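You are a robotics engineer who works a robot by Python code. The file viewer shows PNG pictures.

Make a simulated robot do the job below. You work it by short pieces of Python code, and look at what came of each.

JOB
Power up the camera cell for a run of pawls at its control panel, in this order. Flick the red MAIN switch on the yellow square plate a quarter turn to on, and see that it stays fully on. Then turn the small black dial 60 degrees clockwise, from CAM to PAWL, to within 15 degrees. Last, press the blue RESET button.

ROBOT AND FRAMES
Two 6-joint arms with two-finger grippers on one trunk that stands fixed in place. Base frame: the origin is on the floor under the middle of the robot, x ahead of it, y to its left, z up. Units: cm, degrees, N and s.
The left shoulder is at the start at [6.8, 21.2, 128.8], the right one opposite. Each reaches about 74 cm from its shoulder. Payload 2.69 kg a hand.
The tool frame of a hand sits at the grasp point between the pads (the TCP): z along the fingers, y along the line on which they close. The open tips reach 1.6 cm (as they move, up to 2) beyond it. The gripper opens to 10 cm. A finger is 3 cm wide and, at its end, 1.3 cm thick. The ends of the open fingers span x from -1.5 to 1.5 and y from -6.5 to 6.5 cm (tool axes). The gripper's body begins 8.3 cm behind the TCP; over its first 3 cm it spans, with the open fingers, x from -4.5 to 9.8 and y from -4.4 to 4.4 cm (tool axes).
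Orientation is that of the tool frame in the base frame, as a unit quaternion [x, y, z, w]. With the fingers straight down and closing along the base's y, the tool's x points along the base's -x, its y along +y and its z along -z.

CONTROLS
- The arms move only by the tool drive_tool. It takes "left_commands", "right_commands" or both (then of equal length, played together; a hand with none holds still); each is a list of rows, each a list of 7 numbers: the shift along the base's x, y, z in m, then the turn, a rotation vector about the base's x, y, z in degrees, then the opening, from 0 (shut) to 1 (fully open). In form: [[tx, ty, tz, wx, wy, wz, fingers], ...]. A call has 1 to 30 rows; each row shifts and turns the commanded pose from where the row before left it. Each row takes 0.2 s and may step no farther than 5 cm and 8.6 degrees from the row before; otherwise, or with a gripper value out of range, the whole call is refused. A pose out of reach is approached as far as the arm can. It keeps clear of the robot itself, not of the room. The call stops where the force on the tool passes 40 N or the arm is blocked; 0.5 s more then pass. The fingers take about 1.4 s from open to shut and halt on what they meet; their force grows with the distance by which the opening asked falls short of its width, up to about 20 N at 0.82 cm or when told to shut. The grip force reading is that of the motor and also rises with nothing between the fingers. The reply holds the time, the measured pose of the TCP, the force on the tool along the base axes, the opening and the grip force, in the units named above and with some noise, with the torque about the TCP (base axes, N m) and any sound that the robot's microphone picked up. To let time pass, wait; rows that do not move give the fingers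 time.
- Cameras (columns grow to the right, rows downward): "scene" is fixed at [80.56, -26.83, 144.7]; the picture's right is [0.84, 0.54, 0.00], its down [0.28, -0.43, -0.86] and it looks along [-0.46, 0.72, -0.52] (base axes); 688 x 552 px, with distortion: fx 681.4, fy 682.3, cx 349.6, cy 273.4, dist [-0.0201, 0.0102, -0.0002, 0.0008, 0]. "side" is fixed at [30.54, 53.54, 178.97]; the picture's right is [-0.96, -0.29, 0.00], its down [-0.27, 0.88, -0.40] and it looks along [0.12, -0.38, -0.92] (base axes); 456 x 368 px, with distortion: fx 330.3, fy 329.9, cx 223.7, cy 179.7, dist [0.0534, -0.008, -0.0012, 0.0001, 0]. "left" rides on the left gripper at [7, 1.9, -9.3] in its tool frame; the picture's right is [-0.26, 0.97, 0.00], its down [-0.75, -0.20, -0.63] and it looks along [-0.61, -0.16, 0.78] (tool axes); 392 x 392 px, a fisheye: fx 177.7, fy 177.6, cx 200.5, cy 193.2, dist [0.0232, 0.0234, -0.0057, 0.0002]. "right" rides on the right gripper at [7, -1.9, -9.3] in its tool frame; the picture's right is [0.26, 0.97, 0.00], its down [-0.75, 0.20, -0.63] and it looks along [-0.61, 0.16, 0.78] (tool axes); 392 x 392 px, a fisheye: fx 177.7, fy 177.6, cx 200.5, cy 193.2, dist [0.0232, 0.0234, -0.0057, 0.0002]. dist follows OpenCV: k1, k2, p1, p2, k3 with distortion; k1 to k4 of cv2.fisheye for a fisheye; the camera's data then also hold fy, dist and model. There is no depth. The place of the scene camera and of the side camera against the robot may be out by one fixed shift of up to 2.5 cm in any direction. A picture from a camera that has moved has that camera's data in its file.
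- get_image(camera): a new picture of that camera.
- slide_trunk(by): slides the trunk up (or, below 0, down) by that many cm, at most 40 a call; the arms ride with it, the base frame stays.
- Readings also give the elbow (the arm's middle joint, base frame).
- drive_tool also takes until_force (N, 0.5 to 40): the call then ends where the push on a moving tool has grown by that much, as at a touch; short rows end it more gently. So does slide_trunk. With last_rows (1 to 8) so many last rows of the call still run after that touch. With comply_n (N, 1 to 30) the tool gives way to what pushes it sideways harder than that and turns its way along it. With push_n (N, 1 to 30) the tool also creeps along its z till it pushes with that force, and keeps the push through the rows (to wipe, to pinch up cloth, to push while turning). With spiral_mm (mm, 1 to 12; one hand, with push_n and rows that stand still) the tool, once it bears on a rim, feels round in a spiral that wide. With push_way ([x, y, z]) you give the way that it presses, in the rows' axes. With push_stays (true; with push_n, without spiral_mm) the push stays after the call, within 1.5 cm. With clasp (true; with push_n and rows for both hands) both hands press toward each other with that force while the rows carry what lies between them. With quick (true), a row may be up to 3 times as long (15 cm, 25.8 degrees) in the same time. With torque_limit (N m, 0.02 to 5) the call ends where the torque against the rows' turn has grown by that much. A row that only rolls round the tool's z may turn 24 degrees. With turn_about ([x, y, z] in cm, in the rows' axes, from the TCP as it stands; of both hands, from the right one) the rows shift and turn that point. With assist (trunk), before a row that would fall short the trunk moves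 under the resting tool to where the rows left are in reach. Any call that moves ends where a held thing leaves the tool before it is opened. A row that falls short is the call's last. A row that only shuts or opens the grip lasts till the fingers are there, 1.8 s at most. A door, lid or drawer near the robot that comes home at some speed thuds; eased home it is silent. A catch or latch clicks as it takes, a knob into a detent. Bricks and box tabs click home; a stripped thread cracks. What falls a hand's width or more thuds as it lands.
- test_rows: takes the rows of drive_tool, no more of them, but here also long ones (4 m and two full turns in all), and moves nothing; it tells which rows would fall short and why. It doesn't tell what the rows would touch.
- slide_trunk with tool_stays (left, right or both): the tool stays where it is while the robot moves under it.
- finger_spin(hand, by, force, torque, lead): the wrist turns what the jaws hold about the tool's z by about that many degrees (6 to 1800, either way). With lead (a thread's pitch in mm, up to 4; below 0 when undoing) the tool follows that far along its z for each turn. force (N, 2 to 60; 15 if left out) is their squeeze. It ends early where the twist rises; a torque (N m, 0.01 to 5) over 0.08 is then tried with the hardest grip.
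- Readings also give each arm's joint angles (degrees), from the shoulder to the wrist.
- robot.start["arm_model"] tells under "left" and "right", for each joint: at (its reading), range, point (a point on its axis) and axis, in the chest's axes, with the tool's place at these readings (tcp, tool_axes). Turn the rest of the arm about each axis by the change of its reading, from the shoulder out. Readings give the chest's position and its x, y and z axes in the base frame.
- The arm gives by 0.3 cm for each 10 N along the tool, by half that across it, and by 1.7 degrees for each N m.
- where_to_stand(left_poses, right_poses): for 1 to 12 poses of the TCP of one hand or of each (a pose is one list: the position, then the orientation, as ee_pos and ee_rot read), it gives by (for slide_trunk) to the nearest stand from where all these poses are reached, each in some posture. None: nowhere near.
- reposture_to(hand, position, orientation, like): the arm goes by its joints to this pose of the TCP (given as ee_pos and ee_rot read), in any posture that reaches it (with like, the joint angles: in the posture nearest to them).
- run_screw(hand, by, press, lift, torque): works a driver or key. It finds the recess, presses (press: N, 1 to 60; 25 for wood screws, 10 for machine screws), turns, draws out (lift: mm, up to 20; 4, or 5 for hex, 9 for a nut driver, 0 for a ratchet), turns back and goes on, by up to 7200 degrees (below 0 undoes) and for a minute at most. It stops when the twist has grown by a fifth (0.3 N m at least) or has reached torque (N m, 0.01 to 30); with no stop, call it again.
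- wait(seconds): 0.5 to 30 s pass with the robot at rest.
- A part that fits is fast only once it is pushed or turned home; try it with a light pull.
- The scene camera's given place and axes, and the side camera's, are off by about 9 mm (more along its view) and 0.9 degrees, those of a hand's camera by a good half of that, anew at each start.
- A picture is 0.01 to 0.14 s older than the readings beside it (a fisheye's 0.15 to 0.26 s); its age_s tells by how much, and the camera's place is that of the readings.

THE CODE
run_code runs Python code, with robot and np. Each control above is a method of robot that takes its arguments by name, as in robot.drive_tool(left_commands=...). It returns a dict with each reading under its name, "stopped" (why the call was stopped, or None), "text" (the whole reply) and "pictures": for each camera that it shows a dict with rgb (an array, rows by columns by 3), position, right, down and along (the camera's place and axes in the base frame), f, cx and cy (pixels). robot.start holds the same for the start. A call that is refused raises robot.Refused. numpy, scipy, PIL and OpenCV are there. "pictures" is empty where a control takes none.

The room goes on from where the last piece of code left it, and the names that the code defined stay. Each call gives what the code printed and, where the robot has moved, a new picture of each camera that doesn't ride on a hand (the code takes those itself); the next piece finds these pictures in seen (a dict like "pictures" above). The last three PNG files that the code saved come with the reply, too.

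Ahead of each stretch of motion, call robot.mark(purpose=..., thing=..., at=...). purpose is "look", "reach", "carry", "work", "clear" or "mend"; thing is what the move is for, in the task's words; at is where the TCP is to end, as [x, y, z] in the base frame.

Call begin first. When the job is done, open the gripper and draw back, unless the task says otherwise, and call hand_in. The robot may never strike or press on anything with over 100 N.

Request:
begin()

```text
The code runs in /workdir/runs/start0.
time_s: 0.0
left_ee_pos: [31.57, 42.17, 111.03]
left_ee_rot: [0.0, 1.0, 0.0, 0.001]
left_contact_force: [-0.3, 0.0, 0.0]
left_wrist_torque: [0.01, -0.04, 0.04]
left_opening: 10.02
left_grip_force: 0.0
left_joint angles: [-6.4, 102.3, 0.0, 102.7, -79.2, 81.4, -169.3]
left_elbow: [9.42, 49.69, 134.8]
right_ee_pos: [52.71, 2.13, 129.16]
right_ee_rot: [0.0, 1.0, 0.0, 0.0]
right_contact_force: [0.2, 0.3, 0.3]
right_wrist_torque: [0.0, 0.0, -0.03]
right_opening: 9.96
right_grip_force: 0.1
right_joint angles: [112.0, 5.0, 0.0, 9.3, -156.3, 115.2, -157.3]
right_elbow: [33.96, -10.63, 142.05]
trunk travel left (down, up): [-84.5, 9.5]
chest position: [0.04, -0.01, 128.77]
chest axes: [[1.0, 0.0004, -0.0002], [-0.0004, 1.0, -0.0002], [0.0002, 0.0002, 1.0]]
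at 0 s; pictures: scene, side
```

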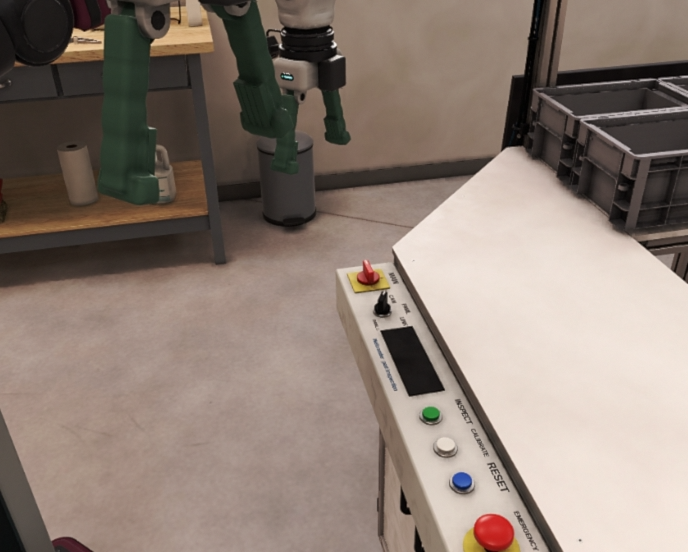

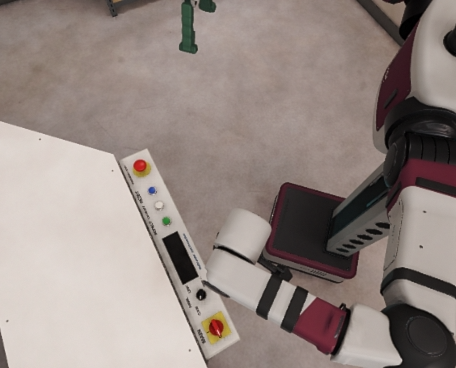

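```python
import cv2, json
from PIL import Image
print(robot.start.keys())
for k,v in robot.start.items():
    if k not in('pictures','text'): print(k, v)
P=robot.start['pictures']
for k,v in P.items():
    print(k,{a:b for a,b in v.items() if a!='rgb'})
def save(img,name,box=None,s=4):
    im=Image.fromarray(img)
    if box: im=im.crop(box)
    im=im.resize((im.width*s,im.height*s),Image.BICUBIC); im.save(name)
save(P['scene']['rgb'],'a.png',(320,240,440,360),8)
save(P['side']['rgb'],'b.png',(100,130,270,368),5)
L=robot.get_image(camera='left'); print(L.keys())
R=robot.get_image(camera='right')
save(np.hstack([L['pictures']['left']['rgb'],R['pictures']['right']['rgb']]),'c.png',None,2)
```

```text
dict_keys(['stopped', 'text', 'time_s', 'left_ee_pos', 'left_ee_rot', 'left_contact_force', 'left_wrist_torque', 'left_opening', 'left_grip_force', 'left_joint angles', 'left_elbow', 'right_ee_pos', 'right_ee_rot', 'right_contact_force', 'right_wrist_torque', 'right_opening', 'right_grip_force', 'right_joint angles', 'right_elbow', 'trunk travel left (down, up)', 'chest position', 'chest axes', 'pictures', 'arm_model'])
stopped None
time_s 0.0
left_ee_pos [31.57, 42.17, 111.03]
left_ee_rot [0.0, 1.0, 0.0, 0.001]
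left_contact_force [-0.3, 0.0, 0.0]
left_wrist_torque [0.01, -0.04, 0.04]
left_opening 10.02
left_grip_force 0.0
left_joint angles [-6.4, 102.3, 0.0, 102.7, -79.2, 81.4, -169.3]
left_elbow [9.42, 49.69, 134.8]
right_ee_pos [52.71, 2.13, 129.16]
right_ee_rot [0.0, 1.0, 0.0, 0.0]
right_contact_force [0.2, 0.3, 0.3]
right_wrist_torque [0.0, 0.0, -0.03]
right_opening 9.96
right_grip_force 0.1
right_joint angles [112.0, 5.0, 0.0, 9.3, -156.3, 115.2, -157.3]
right_elbow [33.96, -10.63, 142.05]
trunk travel left (down, up) [-84.5, 9.5]
chest position [0.04, -0.01, 128.77]
chest axes [[1.0, 0.0004, -0.0002], [-0.0004, 1.0, -0.0002], [0.0002, 0.0002, 1.0]]
arm_model {'left': {'at': [-6.36, 102.31, 0.0, 102.72, -79.21, 81.35, -169.3], 'range': [[-66.0, 170.0], [-23.0, 147.0], [0.0, 0.0], [2.0, 144.0], [-164.0, 164.0], [-115.0, 115.0], [-172.0, 172.0]], 'point': [[6.98, 14.77, 0.01], [6.77, 21.19, 0.02], [6.69, 29.62, 1.87], [9.23, 49.38, 5.89], [17.13, 50.65, 5.26], [31.62, 42.12, 2.86], [31.62, 42.12, -2.64]], 'axis': [[0.0, -0.9553, -0.2957], [0.9939, 0.0328, -0.1057], [0.0, 0.0, 0.0], [-0.1103, 0.2116, -0.9711], [-0.9715, 0.1832, 0.1503], [0.1853, 0.9827, 0.0003], [-0.0001, -0.0003, 1.0]], 'slides': [False, False, False, False, False, False, False], 'tcp': [31.62, 42.13, -17.64], 'tool_axes': [[-1.0, -0.0004, -0.0001], [-0.0004, 1.0, 0.0003], [0.0001, 0.0003, -1.0]]}, 'right': {'at': [111.95, 4.96, 0.0, 9.25, -156.26, 115.16, -157.26], 'range': [[-66.0, 170.0], [-23.0, 147.0], [0.0, 0.0], [2.0, 144.0], [-164.0, 164.0], [-115.0, 115.0], [-172.0, 172.0]], 'point': [[6.98, -14.83, 0.0], [8.74, -20.48, 2.49], [16.56, -17.81, 4.97], [33.78, -10.81, 13.18], [41.49, -8.78, 14.1], [52.64, 2.08, 20.91], [52.64, 2.08, 15.41]], 'axis': [[0.0, -0.9554, 0.2953], [0.374, -0.2739, -0.8861], [0.0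, 0.0, 0.0], [0.1963, -0.9104, 0.3643], [0.8345, 0.3502, 0.4254], [-0.387, 0.9221, 0.0001], [0.0002, 0.0002, -1.0]], 'slides': [False, False, False, False, False, False, False], 'tcp': [52.64, 2.08, 0.41], 'tool_axes': [[-1.0, -0.0004, -0.0002], [-0.0004, 1.0, 0.0002], [0.0002, 0.0002, -1.0]]}}
scene {'position': array([ 80.56, -26.83, 144.7 ]), 'right': array([0.8401, 0.5424, 0.    ]), 'down': array([ 0.2808, -0.4349, -0.8556]), 'along': array([-0.464 ,  0.7188, -0.5177]), 'f': 681.4, 'cx': 349.6, 'cy': 273.4, 'fy': 682.3, 'dist': array([-0.0201,  0.0102, -0.0002,  0.0008,  0.    ]), 'model': 'radial', 'age_s': 0.046}
right {'position': array([ 45.77,   0.42, 138.35]), 'right': array([-0.2593,  0.9658,  0.0015]), 'down': array([0.751 , 0.2006, 0.6292]), 'along': array([ 0.6074,  0.1643, -0.7772]), 'f': 177.7, 'cx': 200.5, 'cy': 193.2, 'fy': 177.6, 'dist': array([ 0.0232,  0.0234, -0.0057,  0.0002]), 'model': 'fisheye', 'age_s': 0.193}
left {'position': array([ 24.61,  44.13, 120.2 ]), 'right': array([ 2.582e-01,  9.661e-01, -5.000e-04]), 'down': array([ 0.7516, -0.2005,  0.6285]), 'along': array([ 0.6071, -0.1626, -0.7778]), 'f': 177.7, 'cx': 200.5, 'cy': 193.2, 'fy': 177.6, 'dist': array([ 0.0232,  0.0234, -0.0057,  0.0002]), 'model': 'fisheye', 'age_s': 0.243}
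side {'position': array([ 30.54,  53.54, 178.97]), 'right': array([-0.9556, -0.2948,  0.    ]), 'down': array([-0.2703,  0.8761, -0.3993]), 'along': array([ 0.1177, -0.3815, -0.9168]), 'f': 330.3, 'cx': 223.7, 'cy': 179.7, 'fy': 329.9, 'dist': array([ 0.0534, -0.008 , -0.0012,  0.0001,  0.    ]), 'model': 'radial', 'age_s': 0.095}
dict_keys(['stopped', 'text', 'taken', 'pictures'])
at 0 s; pictures: a.png, b.png, c.png
```

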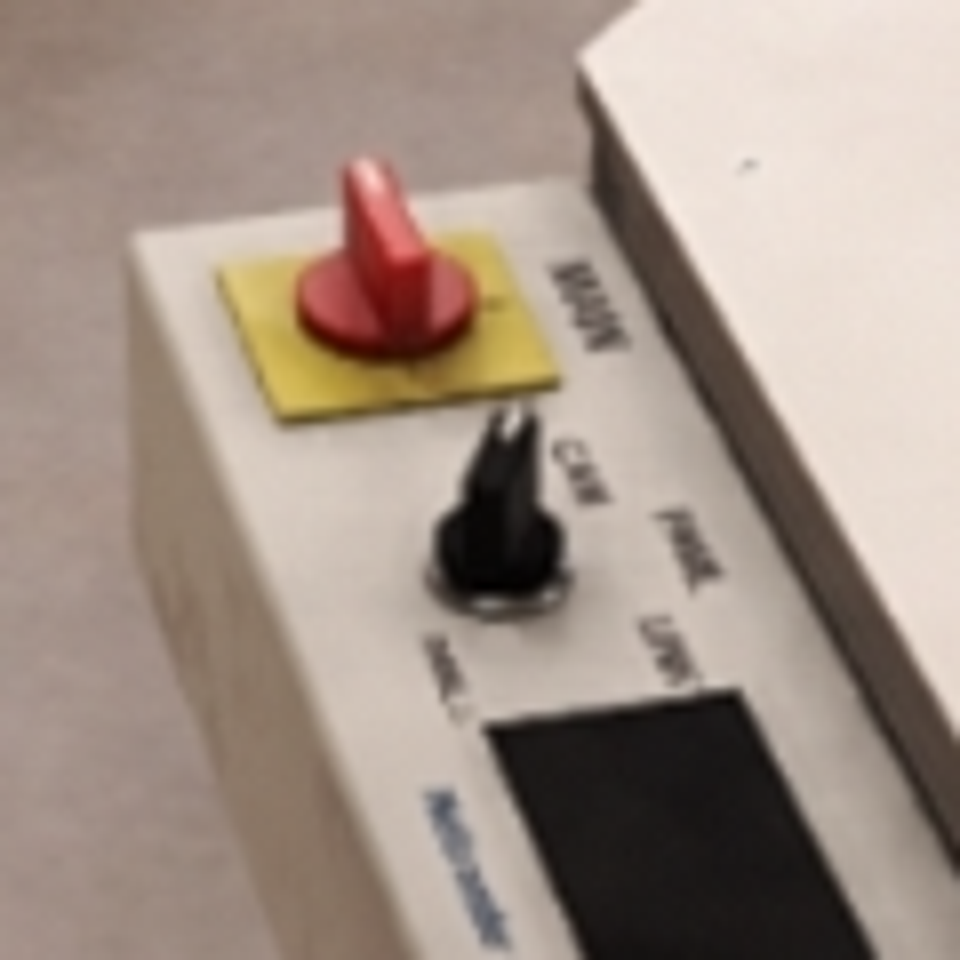

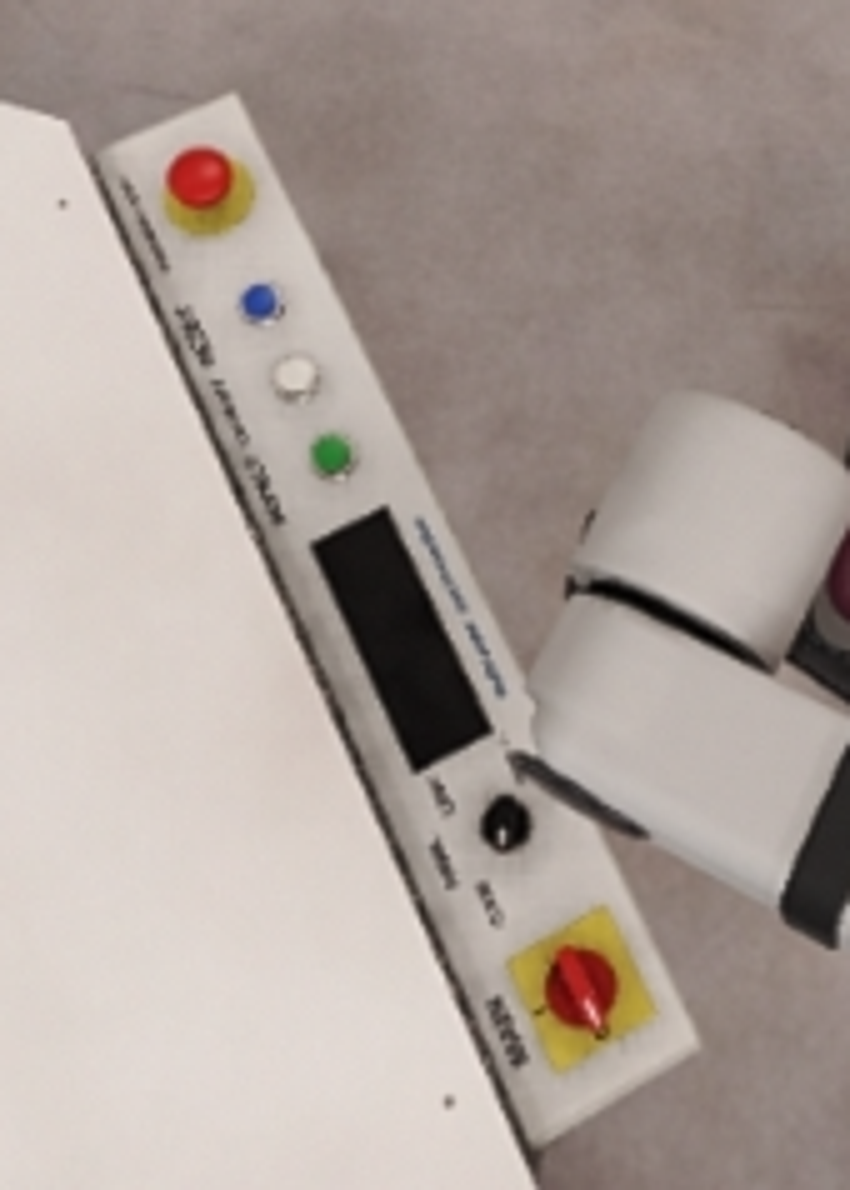

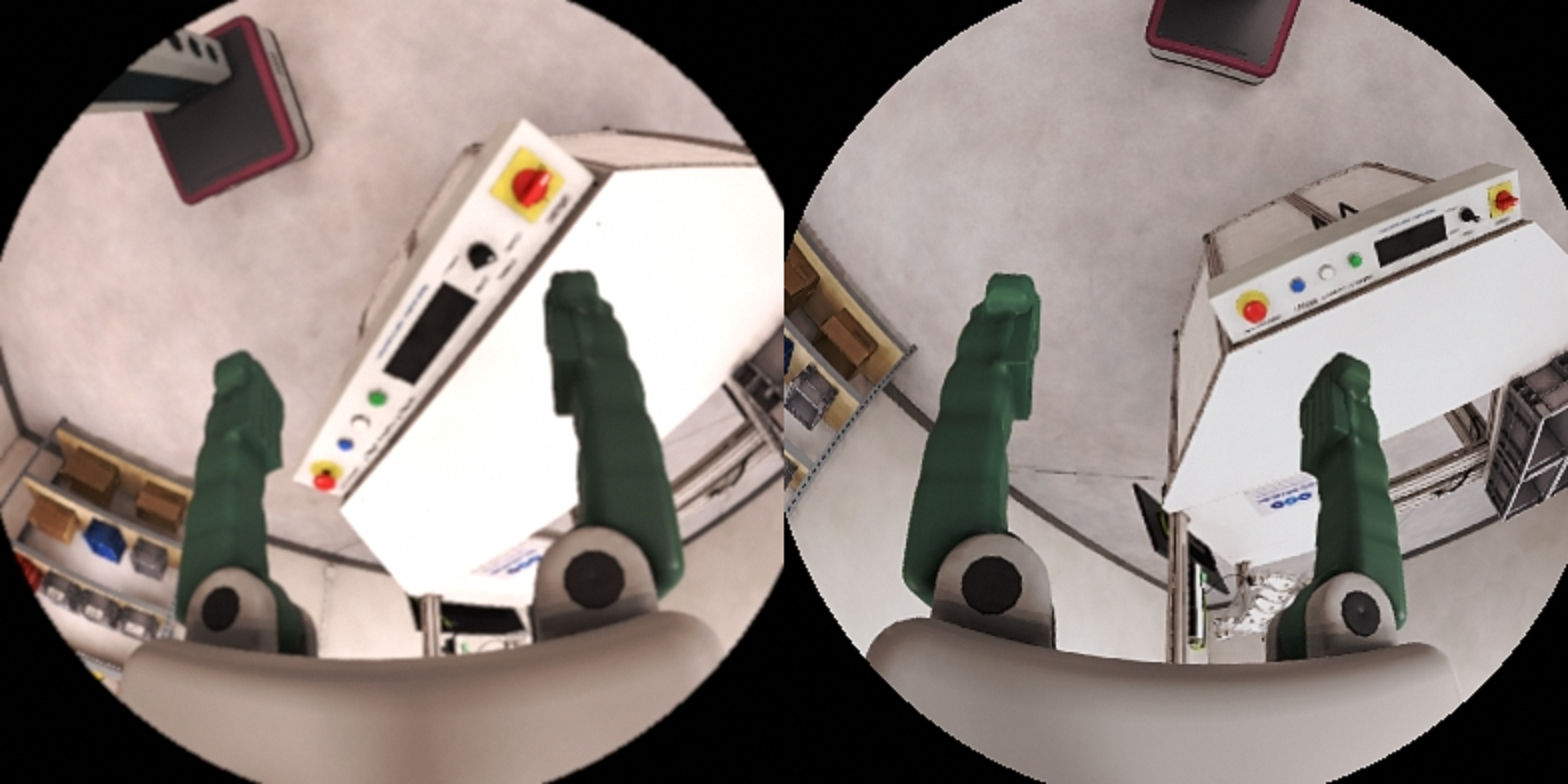

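```python
C0={'scene':P['scene'],'side':P['side'],'left':L['pictures']['left'],'right':R['pictures']['right']}
def KK(c): return np.array([[c['f'],0,c['cx']],[0,c['fy'],c['cy']],[0,0,1.]])
def Rm(c): return np.array([c['right'],c['down'],c['along']])
def ray(c,uv):
    p=np.array(uv,float).reshape(1,1,2)
    if c['model']=='fisheye': n=cv2.fisheye.undistortPoints(p,KK(c),np.array(c['dist'],float))
    else: n=cv2.undistortPoints(p,KK(c),np.array(c['dist'],float))
    d=Rm(c).T@np.array([*n.ravel(),1.]); return np.array(c['position'],float),d/np.linalg.norm(d)
def proj(c,X):
    X=np.atleast_2d(X); q=(X-c['position'])@Rm(c).T
    if c['model']=='fisheye':
        r=np.hypot(q[:,0],q[:,1]); th=np.arctan2(r,q[:,2]); k=c['dist']
        td=th*(1+k[0]*th**2+k[1]*th**4+k[2]*th**6+k[3]*th**8); s=td/np.maximum(r,1e-9)
        return np.c_[c['f']*q[:,0]*s+c['cx'],c['fy']*q[:,1]*s+c['cy']]
    return cv2.projectPoints(q.reshape(-1,1,3),np.zeros(3),np.zeros(3),KK(c),np.array(c['dist'],float))[0].reshape(-1,2)
def tri(obs):
    A=np.zeros((3,3));b=np.zeros(3)
    for c,uv in obs:
        o,d=ray(c,uv);M=np.eye(3)-np.outer(d,d);A+=M;b+=M@o
    X=np.linalg.solve(A,b); return X,[np.round(proj(c,X)[0]-uv,1) for c,uv in obs]
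def crop(c,name,box,s,pts=None,grid=10):
    img=c['rgb'] if isinstance(c,dict) else c
    x0,y0,x1,y1=box
    im=cv2.resize(np.ascontiguousarray(img[y0:y1,x0:x1]),None,fx=s,fy=s,interpolation=cv2.INTER_CUBIC)
    if grid:
        for x in range((x0//grid+1)*grid,x1,grid):
            X=int((x-x0+.5)*s); cv2.line(im,(X,0),(X,8),(0,0,255),1); cv2.putText(im,str(x),(X-12,20),0,0.4,(0,0,255),1)
        for y in range((y0//grid+1)*grid,y1,grid):
            Y=int((y-y0+.5)*s); cv2.line(im,(0,Y),(8,Y),(0,0,255),1); cv2.putText(im,str(y),(10,Y+4),0,0.4,(0,0,255),1)
    if pts is not None:
        for u,v in pts: cv2.drawMarker(im,(int((u-x0+.5)*s),int((v-y0+.5)*s)),(0,255,255),cv2.MARKER_CROSS,8,1)
    Image.fromarray(im).save(name); return im
crop(C0['left'],'a.png',(140,50,310,255),6)
crop(C0['right'],'b.png',(200,70,392,185),6)
crop(C0['scene'],'c.png',(325,245,565,552),4)
```

```text
at 0 s; pictures: a.png, b.png, c.png
```

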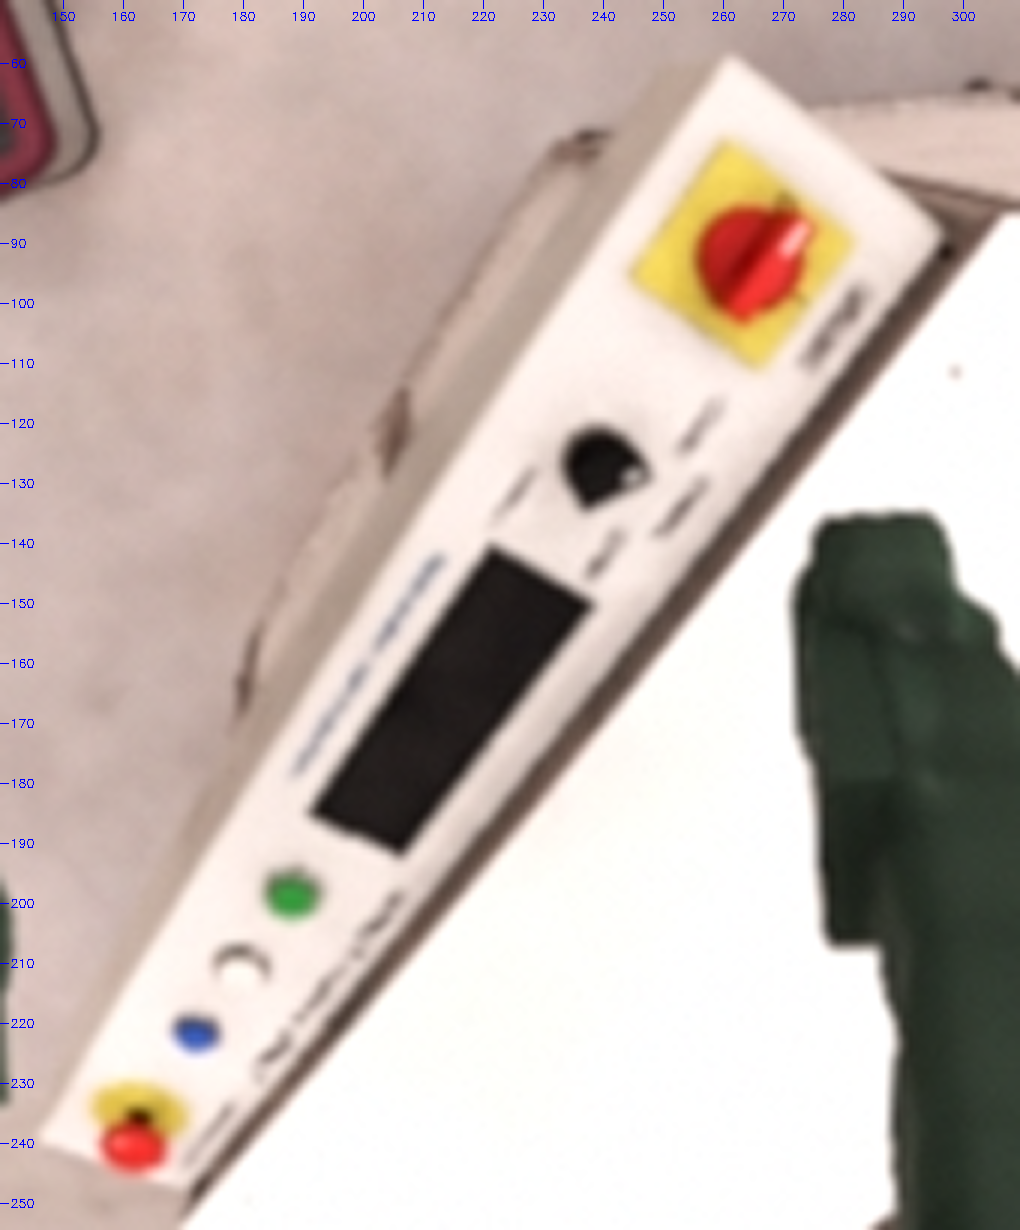

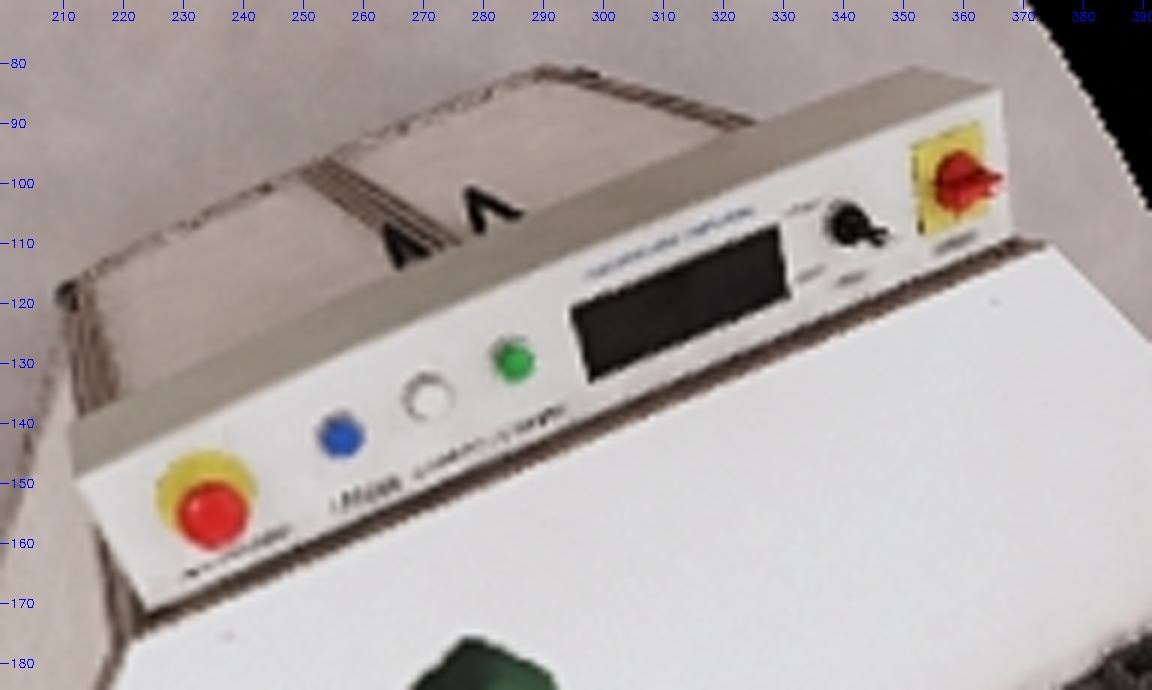

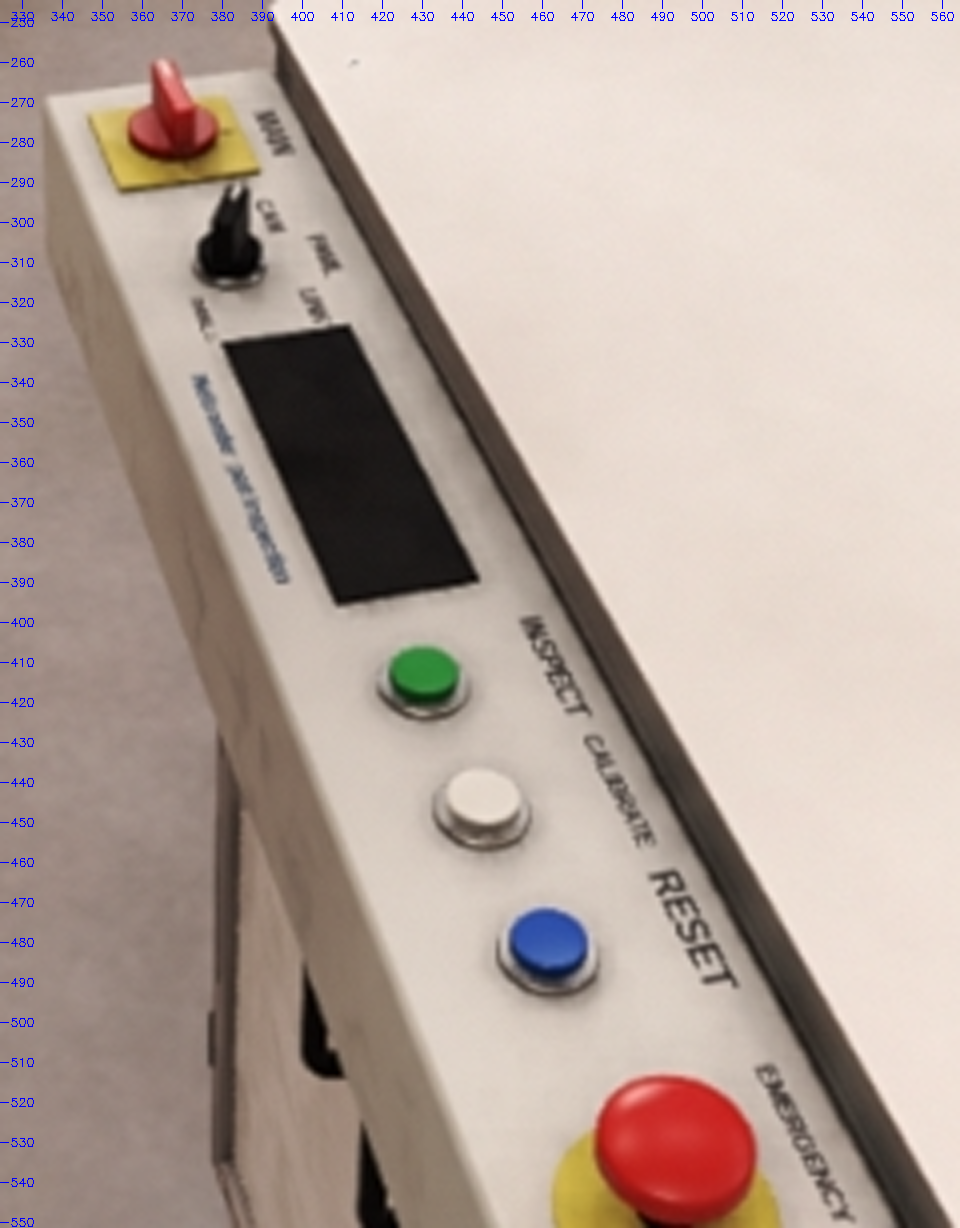

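```python
from scipy.optimize import least_squares
from scipy.spatial.transform import Rotation as Rot
def cv(o,s,d): return {k:np.array([o[0]+v[0]/s-.5,o[1]+v[1]/s-.5]) for k,v in d.items()}
O={}
O['scene']=cv((325,245),4,dict(s1=(222,343),s2=(351,325),s3=(481,579),s4=(336,605),y1=(88,116),y2=(226,97),y3=(261,172),y4=(118,190),g=(424,671),w=(482,795),b=(548,940),e=(676,1140),c1=(47,98),dot=(354,63)))
O['left']=cv((140,50),6,dict(s1=(490,544),s2=(596,604),s3=(402,859),s4=(308,815),y1=(727,137),y2=(855,240),y3=(760,372),y4=(627,274),g=(292,897),b=(196,1034),e=(133,1150),c1=(731,55),c2=(42,1138),dot=(955,372)))
O['right']=cv((200,70),6,dict(s1=(779,224),s2=(790,297),s3=(588,383),s4=(570,309),y1=(983,122),y3=(920,236),y4=(912,145),g=(514,361),w=(430,400),b=(341,437),e=(213,516),c1=(1000,90),c2=(75,480),dot=(995,301)))
O['side']=cv((100,130),5,dict(s1=(493,733),s2=(417,773),s3=(311,544),s4=(387,506),y1=(657,1015),y2=(558,1074),y3=(507,961),y4=(605,905),g=(331,454),w=(295,376),b=(259,301),e=(200,177),c1=(700,1047),c2=(236,93),dot=(449,1102)))
names=sorted({k for o in O.values() for k in o})
X0={}
for n in names:
    X0[n],r=tri([(C0[c],O[c][n]) for c in O if n in O[c]]); print(n,X0[n].round(2),r)
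def adj(c,p):
    d=dict(c); Rr=Rm(c)
    d['position']=np.array(c['position'])+Rr.T@p[:3]
    R2=Rot.from_rotvec(np.radians(p[3:6])).as_matrix()@Rr
    d['right'],d['down'],d['along']=R2; return d
cams=['scene','side','left','right']
def unpack(x):
    cs={}
    for i,c in enumerate(cams):
        cs[c]=adj(C0[c],x[6*i:6*i+6])
        if i<2: cs[c]['position']=cs[c]['position']+x[24:27]
    return cs,dict(zip(names,x[27:].reshape(-1,3)))
def res(x):
    cs,X=unpack(x); r=[]
    for c in cams:
        for n,uv in O[c].items(): r+=list((proj(cs[c],X[n])[0]-uv)/0.4)
    for i in range(4):
        s=1 if i<2 else .55
        r+=list(x[6*i:6*i+3]/(np.array([.5,.5,.8])*s))+list(x[6*i+3:6*i+6]/(.55*s))
    r+=list(x[24:27]/1.2)
    return np.array(r)
x0=np.r_[np.zeros(27),np.concatenate([X0[n] for n in names])]
sol=least_squares(res,x0); cs,X=unpack(sol.x)
print(sol.cost,sol.x[:24].reshape(4,6).round(2),sol.x[24:27])
cov=np.linalg.inv(sol.jac.T@sol.jac); sd=np.sqrt(np.diag(cov))[27:].reshape(-1,3)
for n,s in zip(names,sd): print(n,X[n].round(2),s.round(2))
```

```text
b [62.2  24.65 84.45] [array([-1.1,  6.9]), array([-1.2,  2.8]), array([1.4, 0.7]), array([1.4, 2.6])]
c1 [25.14 55.41 85.  ] [array([1.8, 2.9]), array([-0.3,  3.3]), array([ 1.8, -0.3]), array([2.4, 0.4])]
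c2 [70.15 10.83 82.57] [array([-1.2,  0.7]), array([-0.9,  0.9]), array([0.4, 2.4])]
dot [36.34 61.39 86.99] [array([0.7, 4.7]), array([0.3, 4.3]), array([ 2. , -0.4]), array([2.3, 0.9])]
e [68.23 18.68 86.51] [array([-1.9,  7.1]), array([-1.1,  2.2]), array([1.2, 1. ]), array([1. , 2.5])]
g [54.41 32.38 84.67] [array([-0.3,  6.3]), array([-1.2,  3.2]), array([1.6, 0.5]), array([1.6, 2.4])]
s1 [40.19 44.33 84.76] [array([1.2, 4. ]), array([-0.9,  3.5]), array([ 1.6, -0.3]), array([1.9, 1.6])]
s2 [43.55 47.67 84.75] [array([-0.3,  4.7]), array([-1. ,  3.8]), array([ 1.7, -0.1]), array([1.4, 2.1])]
s3 [53.8  37.64 84.35] [array([-0.6,  5.9]), array([-1.1,  3.3]), array([1.7, 0.1]), array([1.2, 2.2])]
s4 [50.37 34.27 84.28] [array([0.5, 4.8]), array([-1.5,  3. ]), array([1.4, 0.1]), array([1.3, 2.3])]
w [58.38 28.05 85.72] [array([-1.,  3.]), array([1.1, 1.4]), array([ 1. , -0.3])]
y1 [27.66 54.71 85.37] [array([1.8, 2.6]), array([-0.4,  3.2]), array([ 1.5, -0.4]), array([2.2, 0.6])]
y2 [31.56 58.73 85.83] [array([-0.3,  1.1]), array([1.2, 3.4]), array([2.6, 0.9])]
y3 [35.79 54.75 85.06] [array([0.9, 4.3]), array([-0.7,  3.7]), array([ 2.1, -0.2]), array([2. , 1.2])]
y4 [31.64 50.69 85.1 ] [array([1.5, 3.5]), array([-0.9,  3.7]), array([ 1.8, -0.2]), array([2.4, 1.2])]
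15.946155128956033 [[ 0.07  0.45  0.46  0.39 -0.22 -0.69]
 [ 0.1  -0.07 -0.88  0.33 -0.15  0.18]
 [-0.05  0.13 -0.08  0.1   0.21 -0.26]
 [ 0.07 -0.07  0.06  0.14 -0.14  0.46]] [-0.11202867  0.0566372  -0.78507799]
b [62.33 24.57 83.55] [0.35 0.28 0.47]
c1 [24.75 56.24 82.89] [0.32 0.37 0.54]
c2 [69.7  11.11 82.8 ] [0.42 0.31 0.57]
dot [36.29 62.24 85.16] [0.31 0.4  0.51]
e [68.37 18.54 85.68] [0.38 0.29 0.47]
g [54.54 32.4  83.62] [0.33 0.28 0.46]
s1 [40.2  44.58 83.23] [0.31 0.3  0.47]
s2 [43.67 48.02 83.22] [0.31 0.32 0.48]
s3 [53.97 37.74 83.17] [0.33 0.29 0.46]
s4 [50.47 34.28 83.06] [0.32 0.28 0.46]
w [58.42 28.48 83.72] [0.34 0.29 0.47]
y1 [27.37 55.48 83.28] [0.32 0.36 0.53]
y2 [31.55 59.61 83.34] [0.31 0.39 0.53]
y3 [35.73 55.4  83.29] [0.31 0.36 0.51]
y4 [31.47 51.25 83.27] [0.31 0.33 0.5 ]
at 0 s; pictures: none, as the robot has not moved
```

```python
def avg(cam,n=6):
    ps=[robot.get_image(camera=cam)['pictures'][cam] for _ in range(n)]
    d=dict(ps[-1]); d['rgb']=np.mean([p['rgb'].astype(float) for p in ps],0).round().astype(np.uint8)
    for k in('position','right','down','along'): d[k]=np.mean([p[k] for p in ps],0)
    return d
A0={c:avg(c) for c in cams}
for c in cams: cs[c]['rgb']=A0[c]['rgb']
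def gam(img,g=0.6): return (255*(img/255.)**g).astype(np.uint8)
crop(gam(cs['scene']['rgb']),'a.png',(340,250,420,335),12,grid=5)
crop(gam(cs['side']['rgb']),'b.png',(180,280,240,350),14,grid=5)
i1=crop(gam(cs['left']['rgb'],.8),'c.png',(225,68,290,140),12,grid=5)
i2=crop(gam(cs['right']['rgb']),'c.png',(325,70,375,142),12,grid=5)
Image.fromarray(np.hstack([i1,i2])).save('c.png')
```

```text
at 0 s; pictures: a.png, b.png, c.png
```

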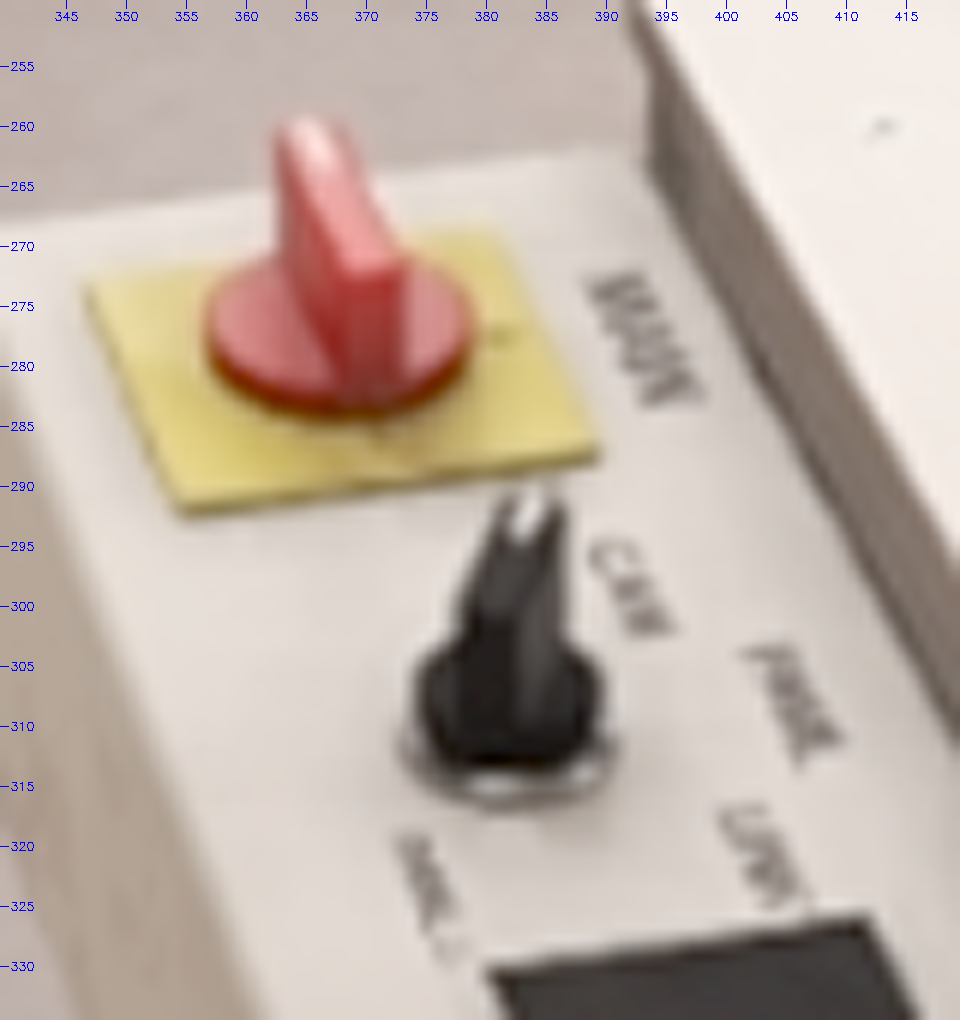

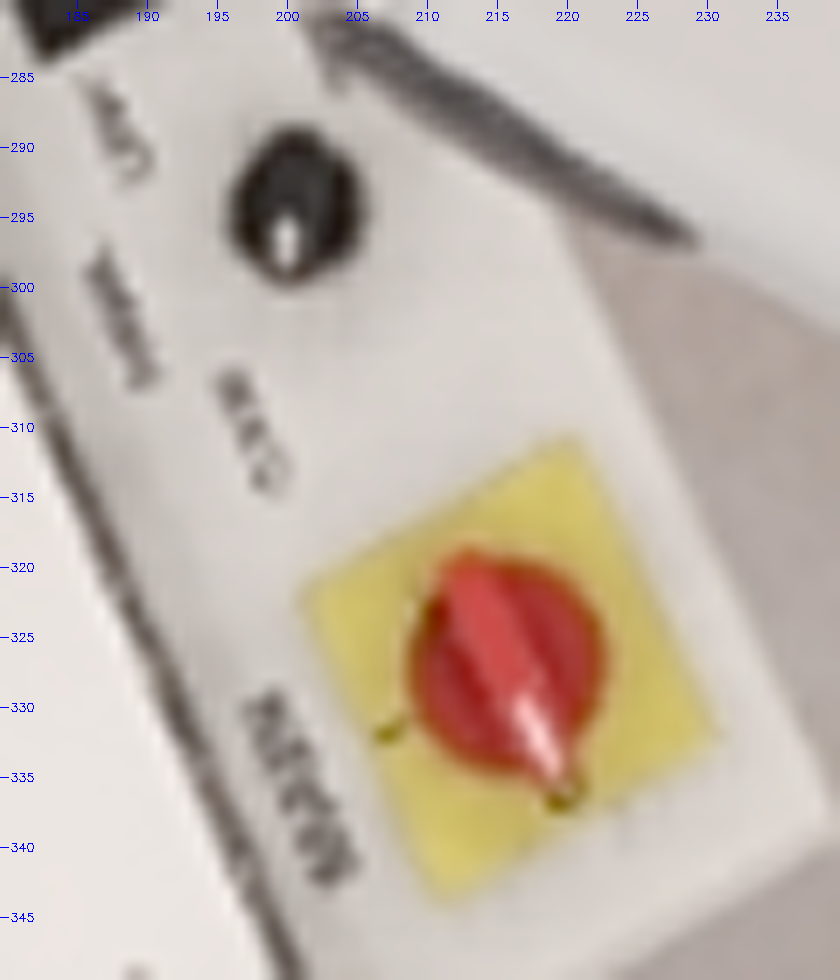

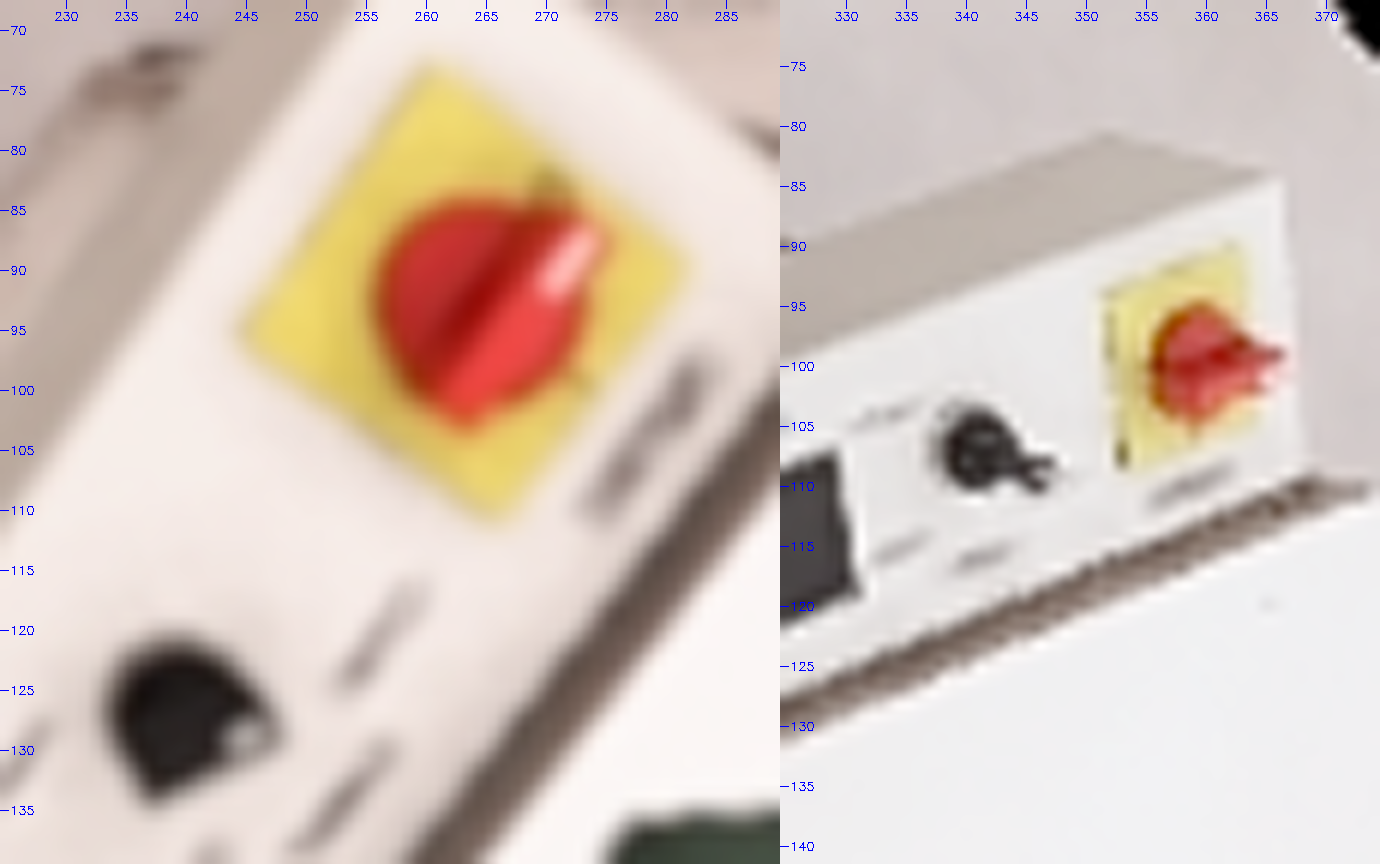

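```python
sc=cv((340,250),12,dict(mw=(314,146),mt=(372,264),mtip=(305,120),dw=(527,510),dt=(492,612),dbase=(510,700),ring=(508,748),I=(497,336),cam=(630,590),pawl=(795,703),link=(765,860),mdisc=(340,322)))
si=cv((180,280),14,dict(mw=(537,738),mt=(462,556),dw=(287,242),dt=(298,135),I=(390,732),cam=(250,430),pawl=(120,318),link=(118,132),mdisc=(508,667),dbase=(296,207)))
le=cv((225,68),12,dict(mw=(568,260),mt=(455,420),dw=(243,740),dt=(152,790),I=(578,380),cam=(380,640),pawl=(343,797),mdisc=(478,302),dbase=(175,705)))
for n in sc:
    ob=[(cs['scene'],sc[n])]+([(cs['side'],si[n])] if n in si else [])+([(cs['left'],le[n])] if n in le else [])
    if len(ob)>1:
        Y,r=tri(ob); X[n]=Y; print(n,Y.round(2),r)
def onz(c,uv,z):
    o,d=ray(c,uv); return o+d*(z-o[2])/d[2]
print(onz(cs['scene'],sc['ring'],83.3), onz(cs['scene'],sc['mtip'],X['mt'][2]))
for a,b in(('mt','mw'),('dt','dw'),('dbase','cam'),('dbase','pawl'),('dbase','link'),('mdisc','I'),('b','mdisc')):
    d=X[b]-X[a]; print(a,b,np.degrees(np.arctan2(d[1],d[0])).round(1),np.linalg.norm(d[:2]).round(2))
```

```text
mw [30.64 56.32 86.12] [array([0.4, 0. ]), array([ 0.1, -0.1]), array([ 0.1, -0.2])]
mt [32.92 53.96 86.22] [array([ 0.1, -0.1]), array([-0.2,  0.1]), array([-0.3, -0.2])]
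dw [37.71 49.73 86.23] [array([-0. ,  0.1]), array([-0. , -0.2]), array([ 0.3, -0.1])]
dt [38.26 47.95 85.96] [array([ 0.1, -0.3]), array([-0.5,  0.1]), array([-0.5, -0.4])]
dbase [37.87 49.02 83.73] [array([-0.3,  0.3]), array([0.2, 0.1]), array([0.3, 0.5])]
I [33.23 57.1  83.51] [array([ 0.9, -0.1]), array([ 0.4, -0. ]), array([-0.2, -0.1])]
cam [37.51 53.01 83.09] [array([0.2, 0. ]), array([ 0.1, -0. ]), array([ 0., -0.])]
pawl [40.54 51.91 82.99] [array([-0. ,  0.1]), array([0.2, 0.2]), array([-0. ,  0.3])]
link [41.82 48.7  82.95] [array([-0.1,  0. ]), array([-0.1,  0. ])]
mdisc [31.53 55.42 84.03] [array([-0. ,  0.2]), array([ 0.1, -0.1]), array([0.3, 0. ])]
[38.091588   48.71626554 83.3       ] [30.20202707 56.69695882 86.21593555]
mt mw 134.0 3.28
dt dw 106.9 1.87
dbase cam 95.1 4.01
dbase pawl 47.2 3.94
dbase link -4.6 3.97
mdisc I 44.9 2.39
b mdisc 135.0 43.59
at 0 s; pictures: none, as the robot has not moved
```

```python
def Rdown(yh,tilt=0,th=0):
    a=np.radians(yh); y=np.array([np.cos(a),np.sin(a),0]); z=np.array([0,0,-1.]); M=np.c_[np.cross(y,z),y,z]
    t=np.radians(th); ax=np.cross(z,[np.cos(t),np.sin(t),0])
    return Rot.from_rotvec(ax*np.radians(tilt))*Rot.from_matrix(M)
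def pose(p,R): return [float(v) for v in list(p)+list(R.as_quat())]
base=[pose((31.55,55.42,86.3),Rdown(225)),pose((31.55,55.42,86.3),Rdown(135)),pose((37.95,48.97,86.3),Rdown(195)),pose((37.95,48.97,86.3),Rdown(135))]
print(robot.where_to_stand(left_poses=base)['text'])
for t in (0,5,10,15,20,25,30):
    p=np.array([62.33,24.57,83.3])-2*Rdown(135,t,0).apply([0,0,1])
    print(t,robot.where_to_stand(left_poses=base+[pose(p,Rdown(135,t,3))])['text'])
crop(gam(cs['scene']['rgb'],.6),'a.png',(85,0,365,215),4)
crop(gam(cs['scene']['rgb'],.9),'b.png',(410,395,500,505),10)
```

```text
by: -20.0
0 by: None
5 by: None
10 by: None
15 by: -20.0
20 by: -20.0
25 by: -20.0
30 by: -20.0
at 0 s; pictures: scene, side, a.png, b.png
```

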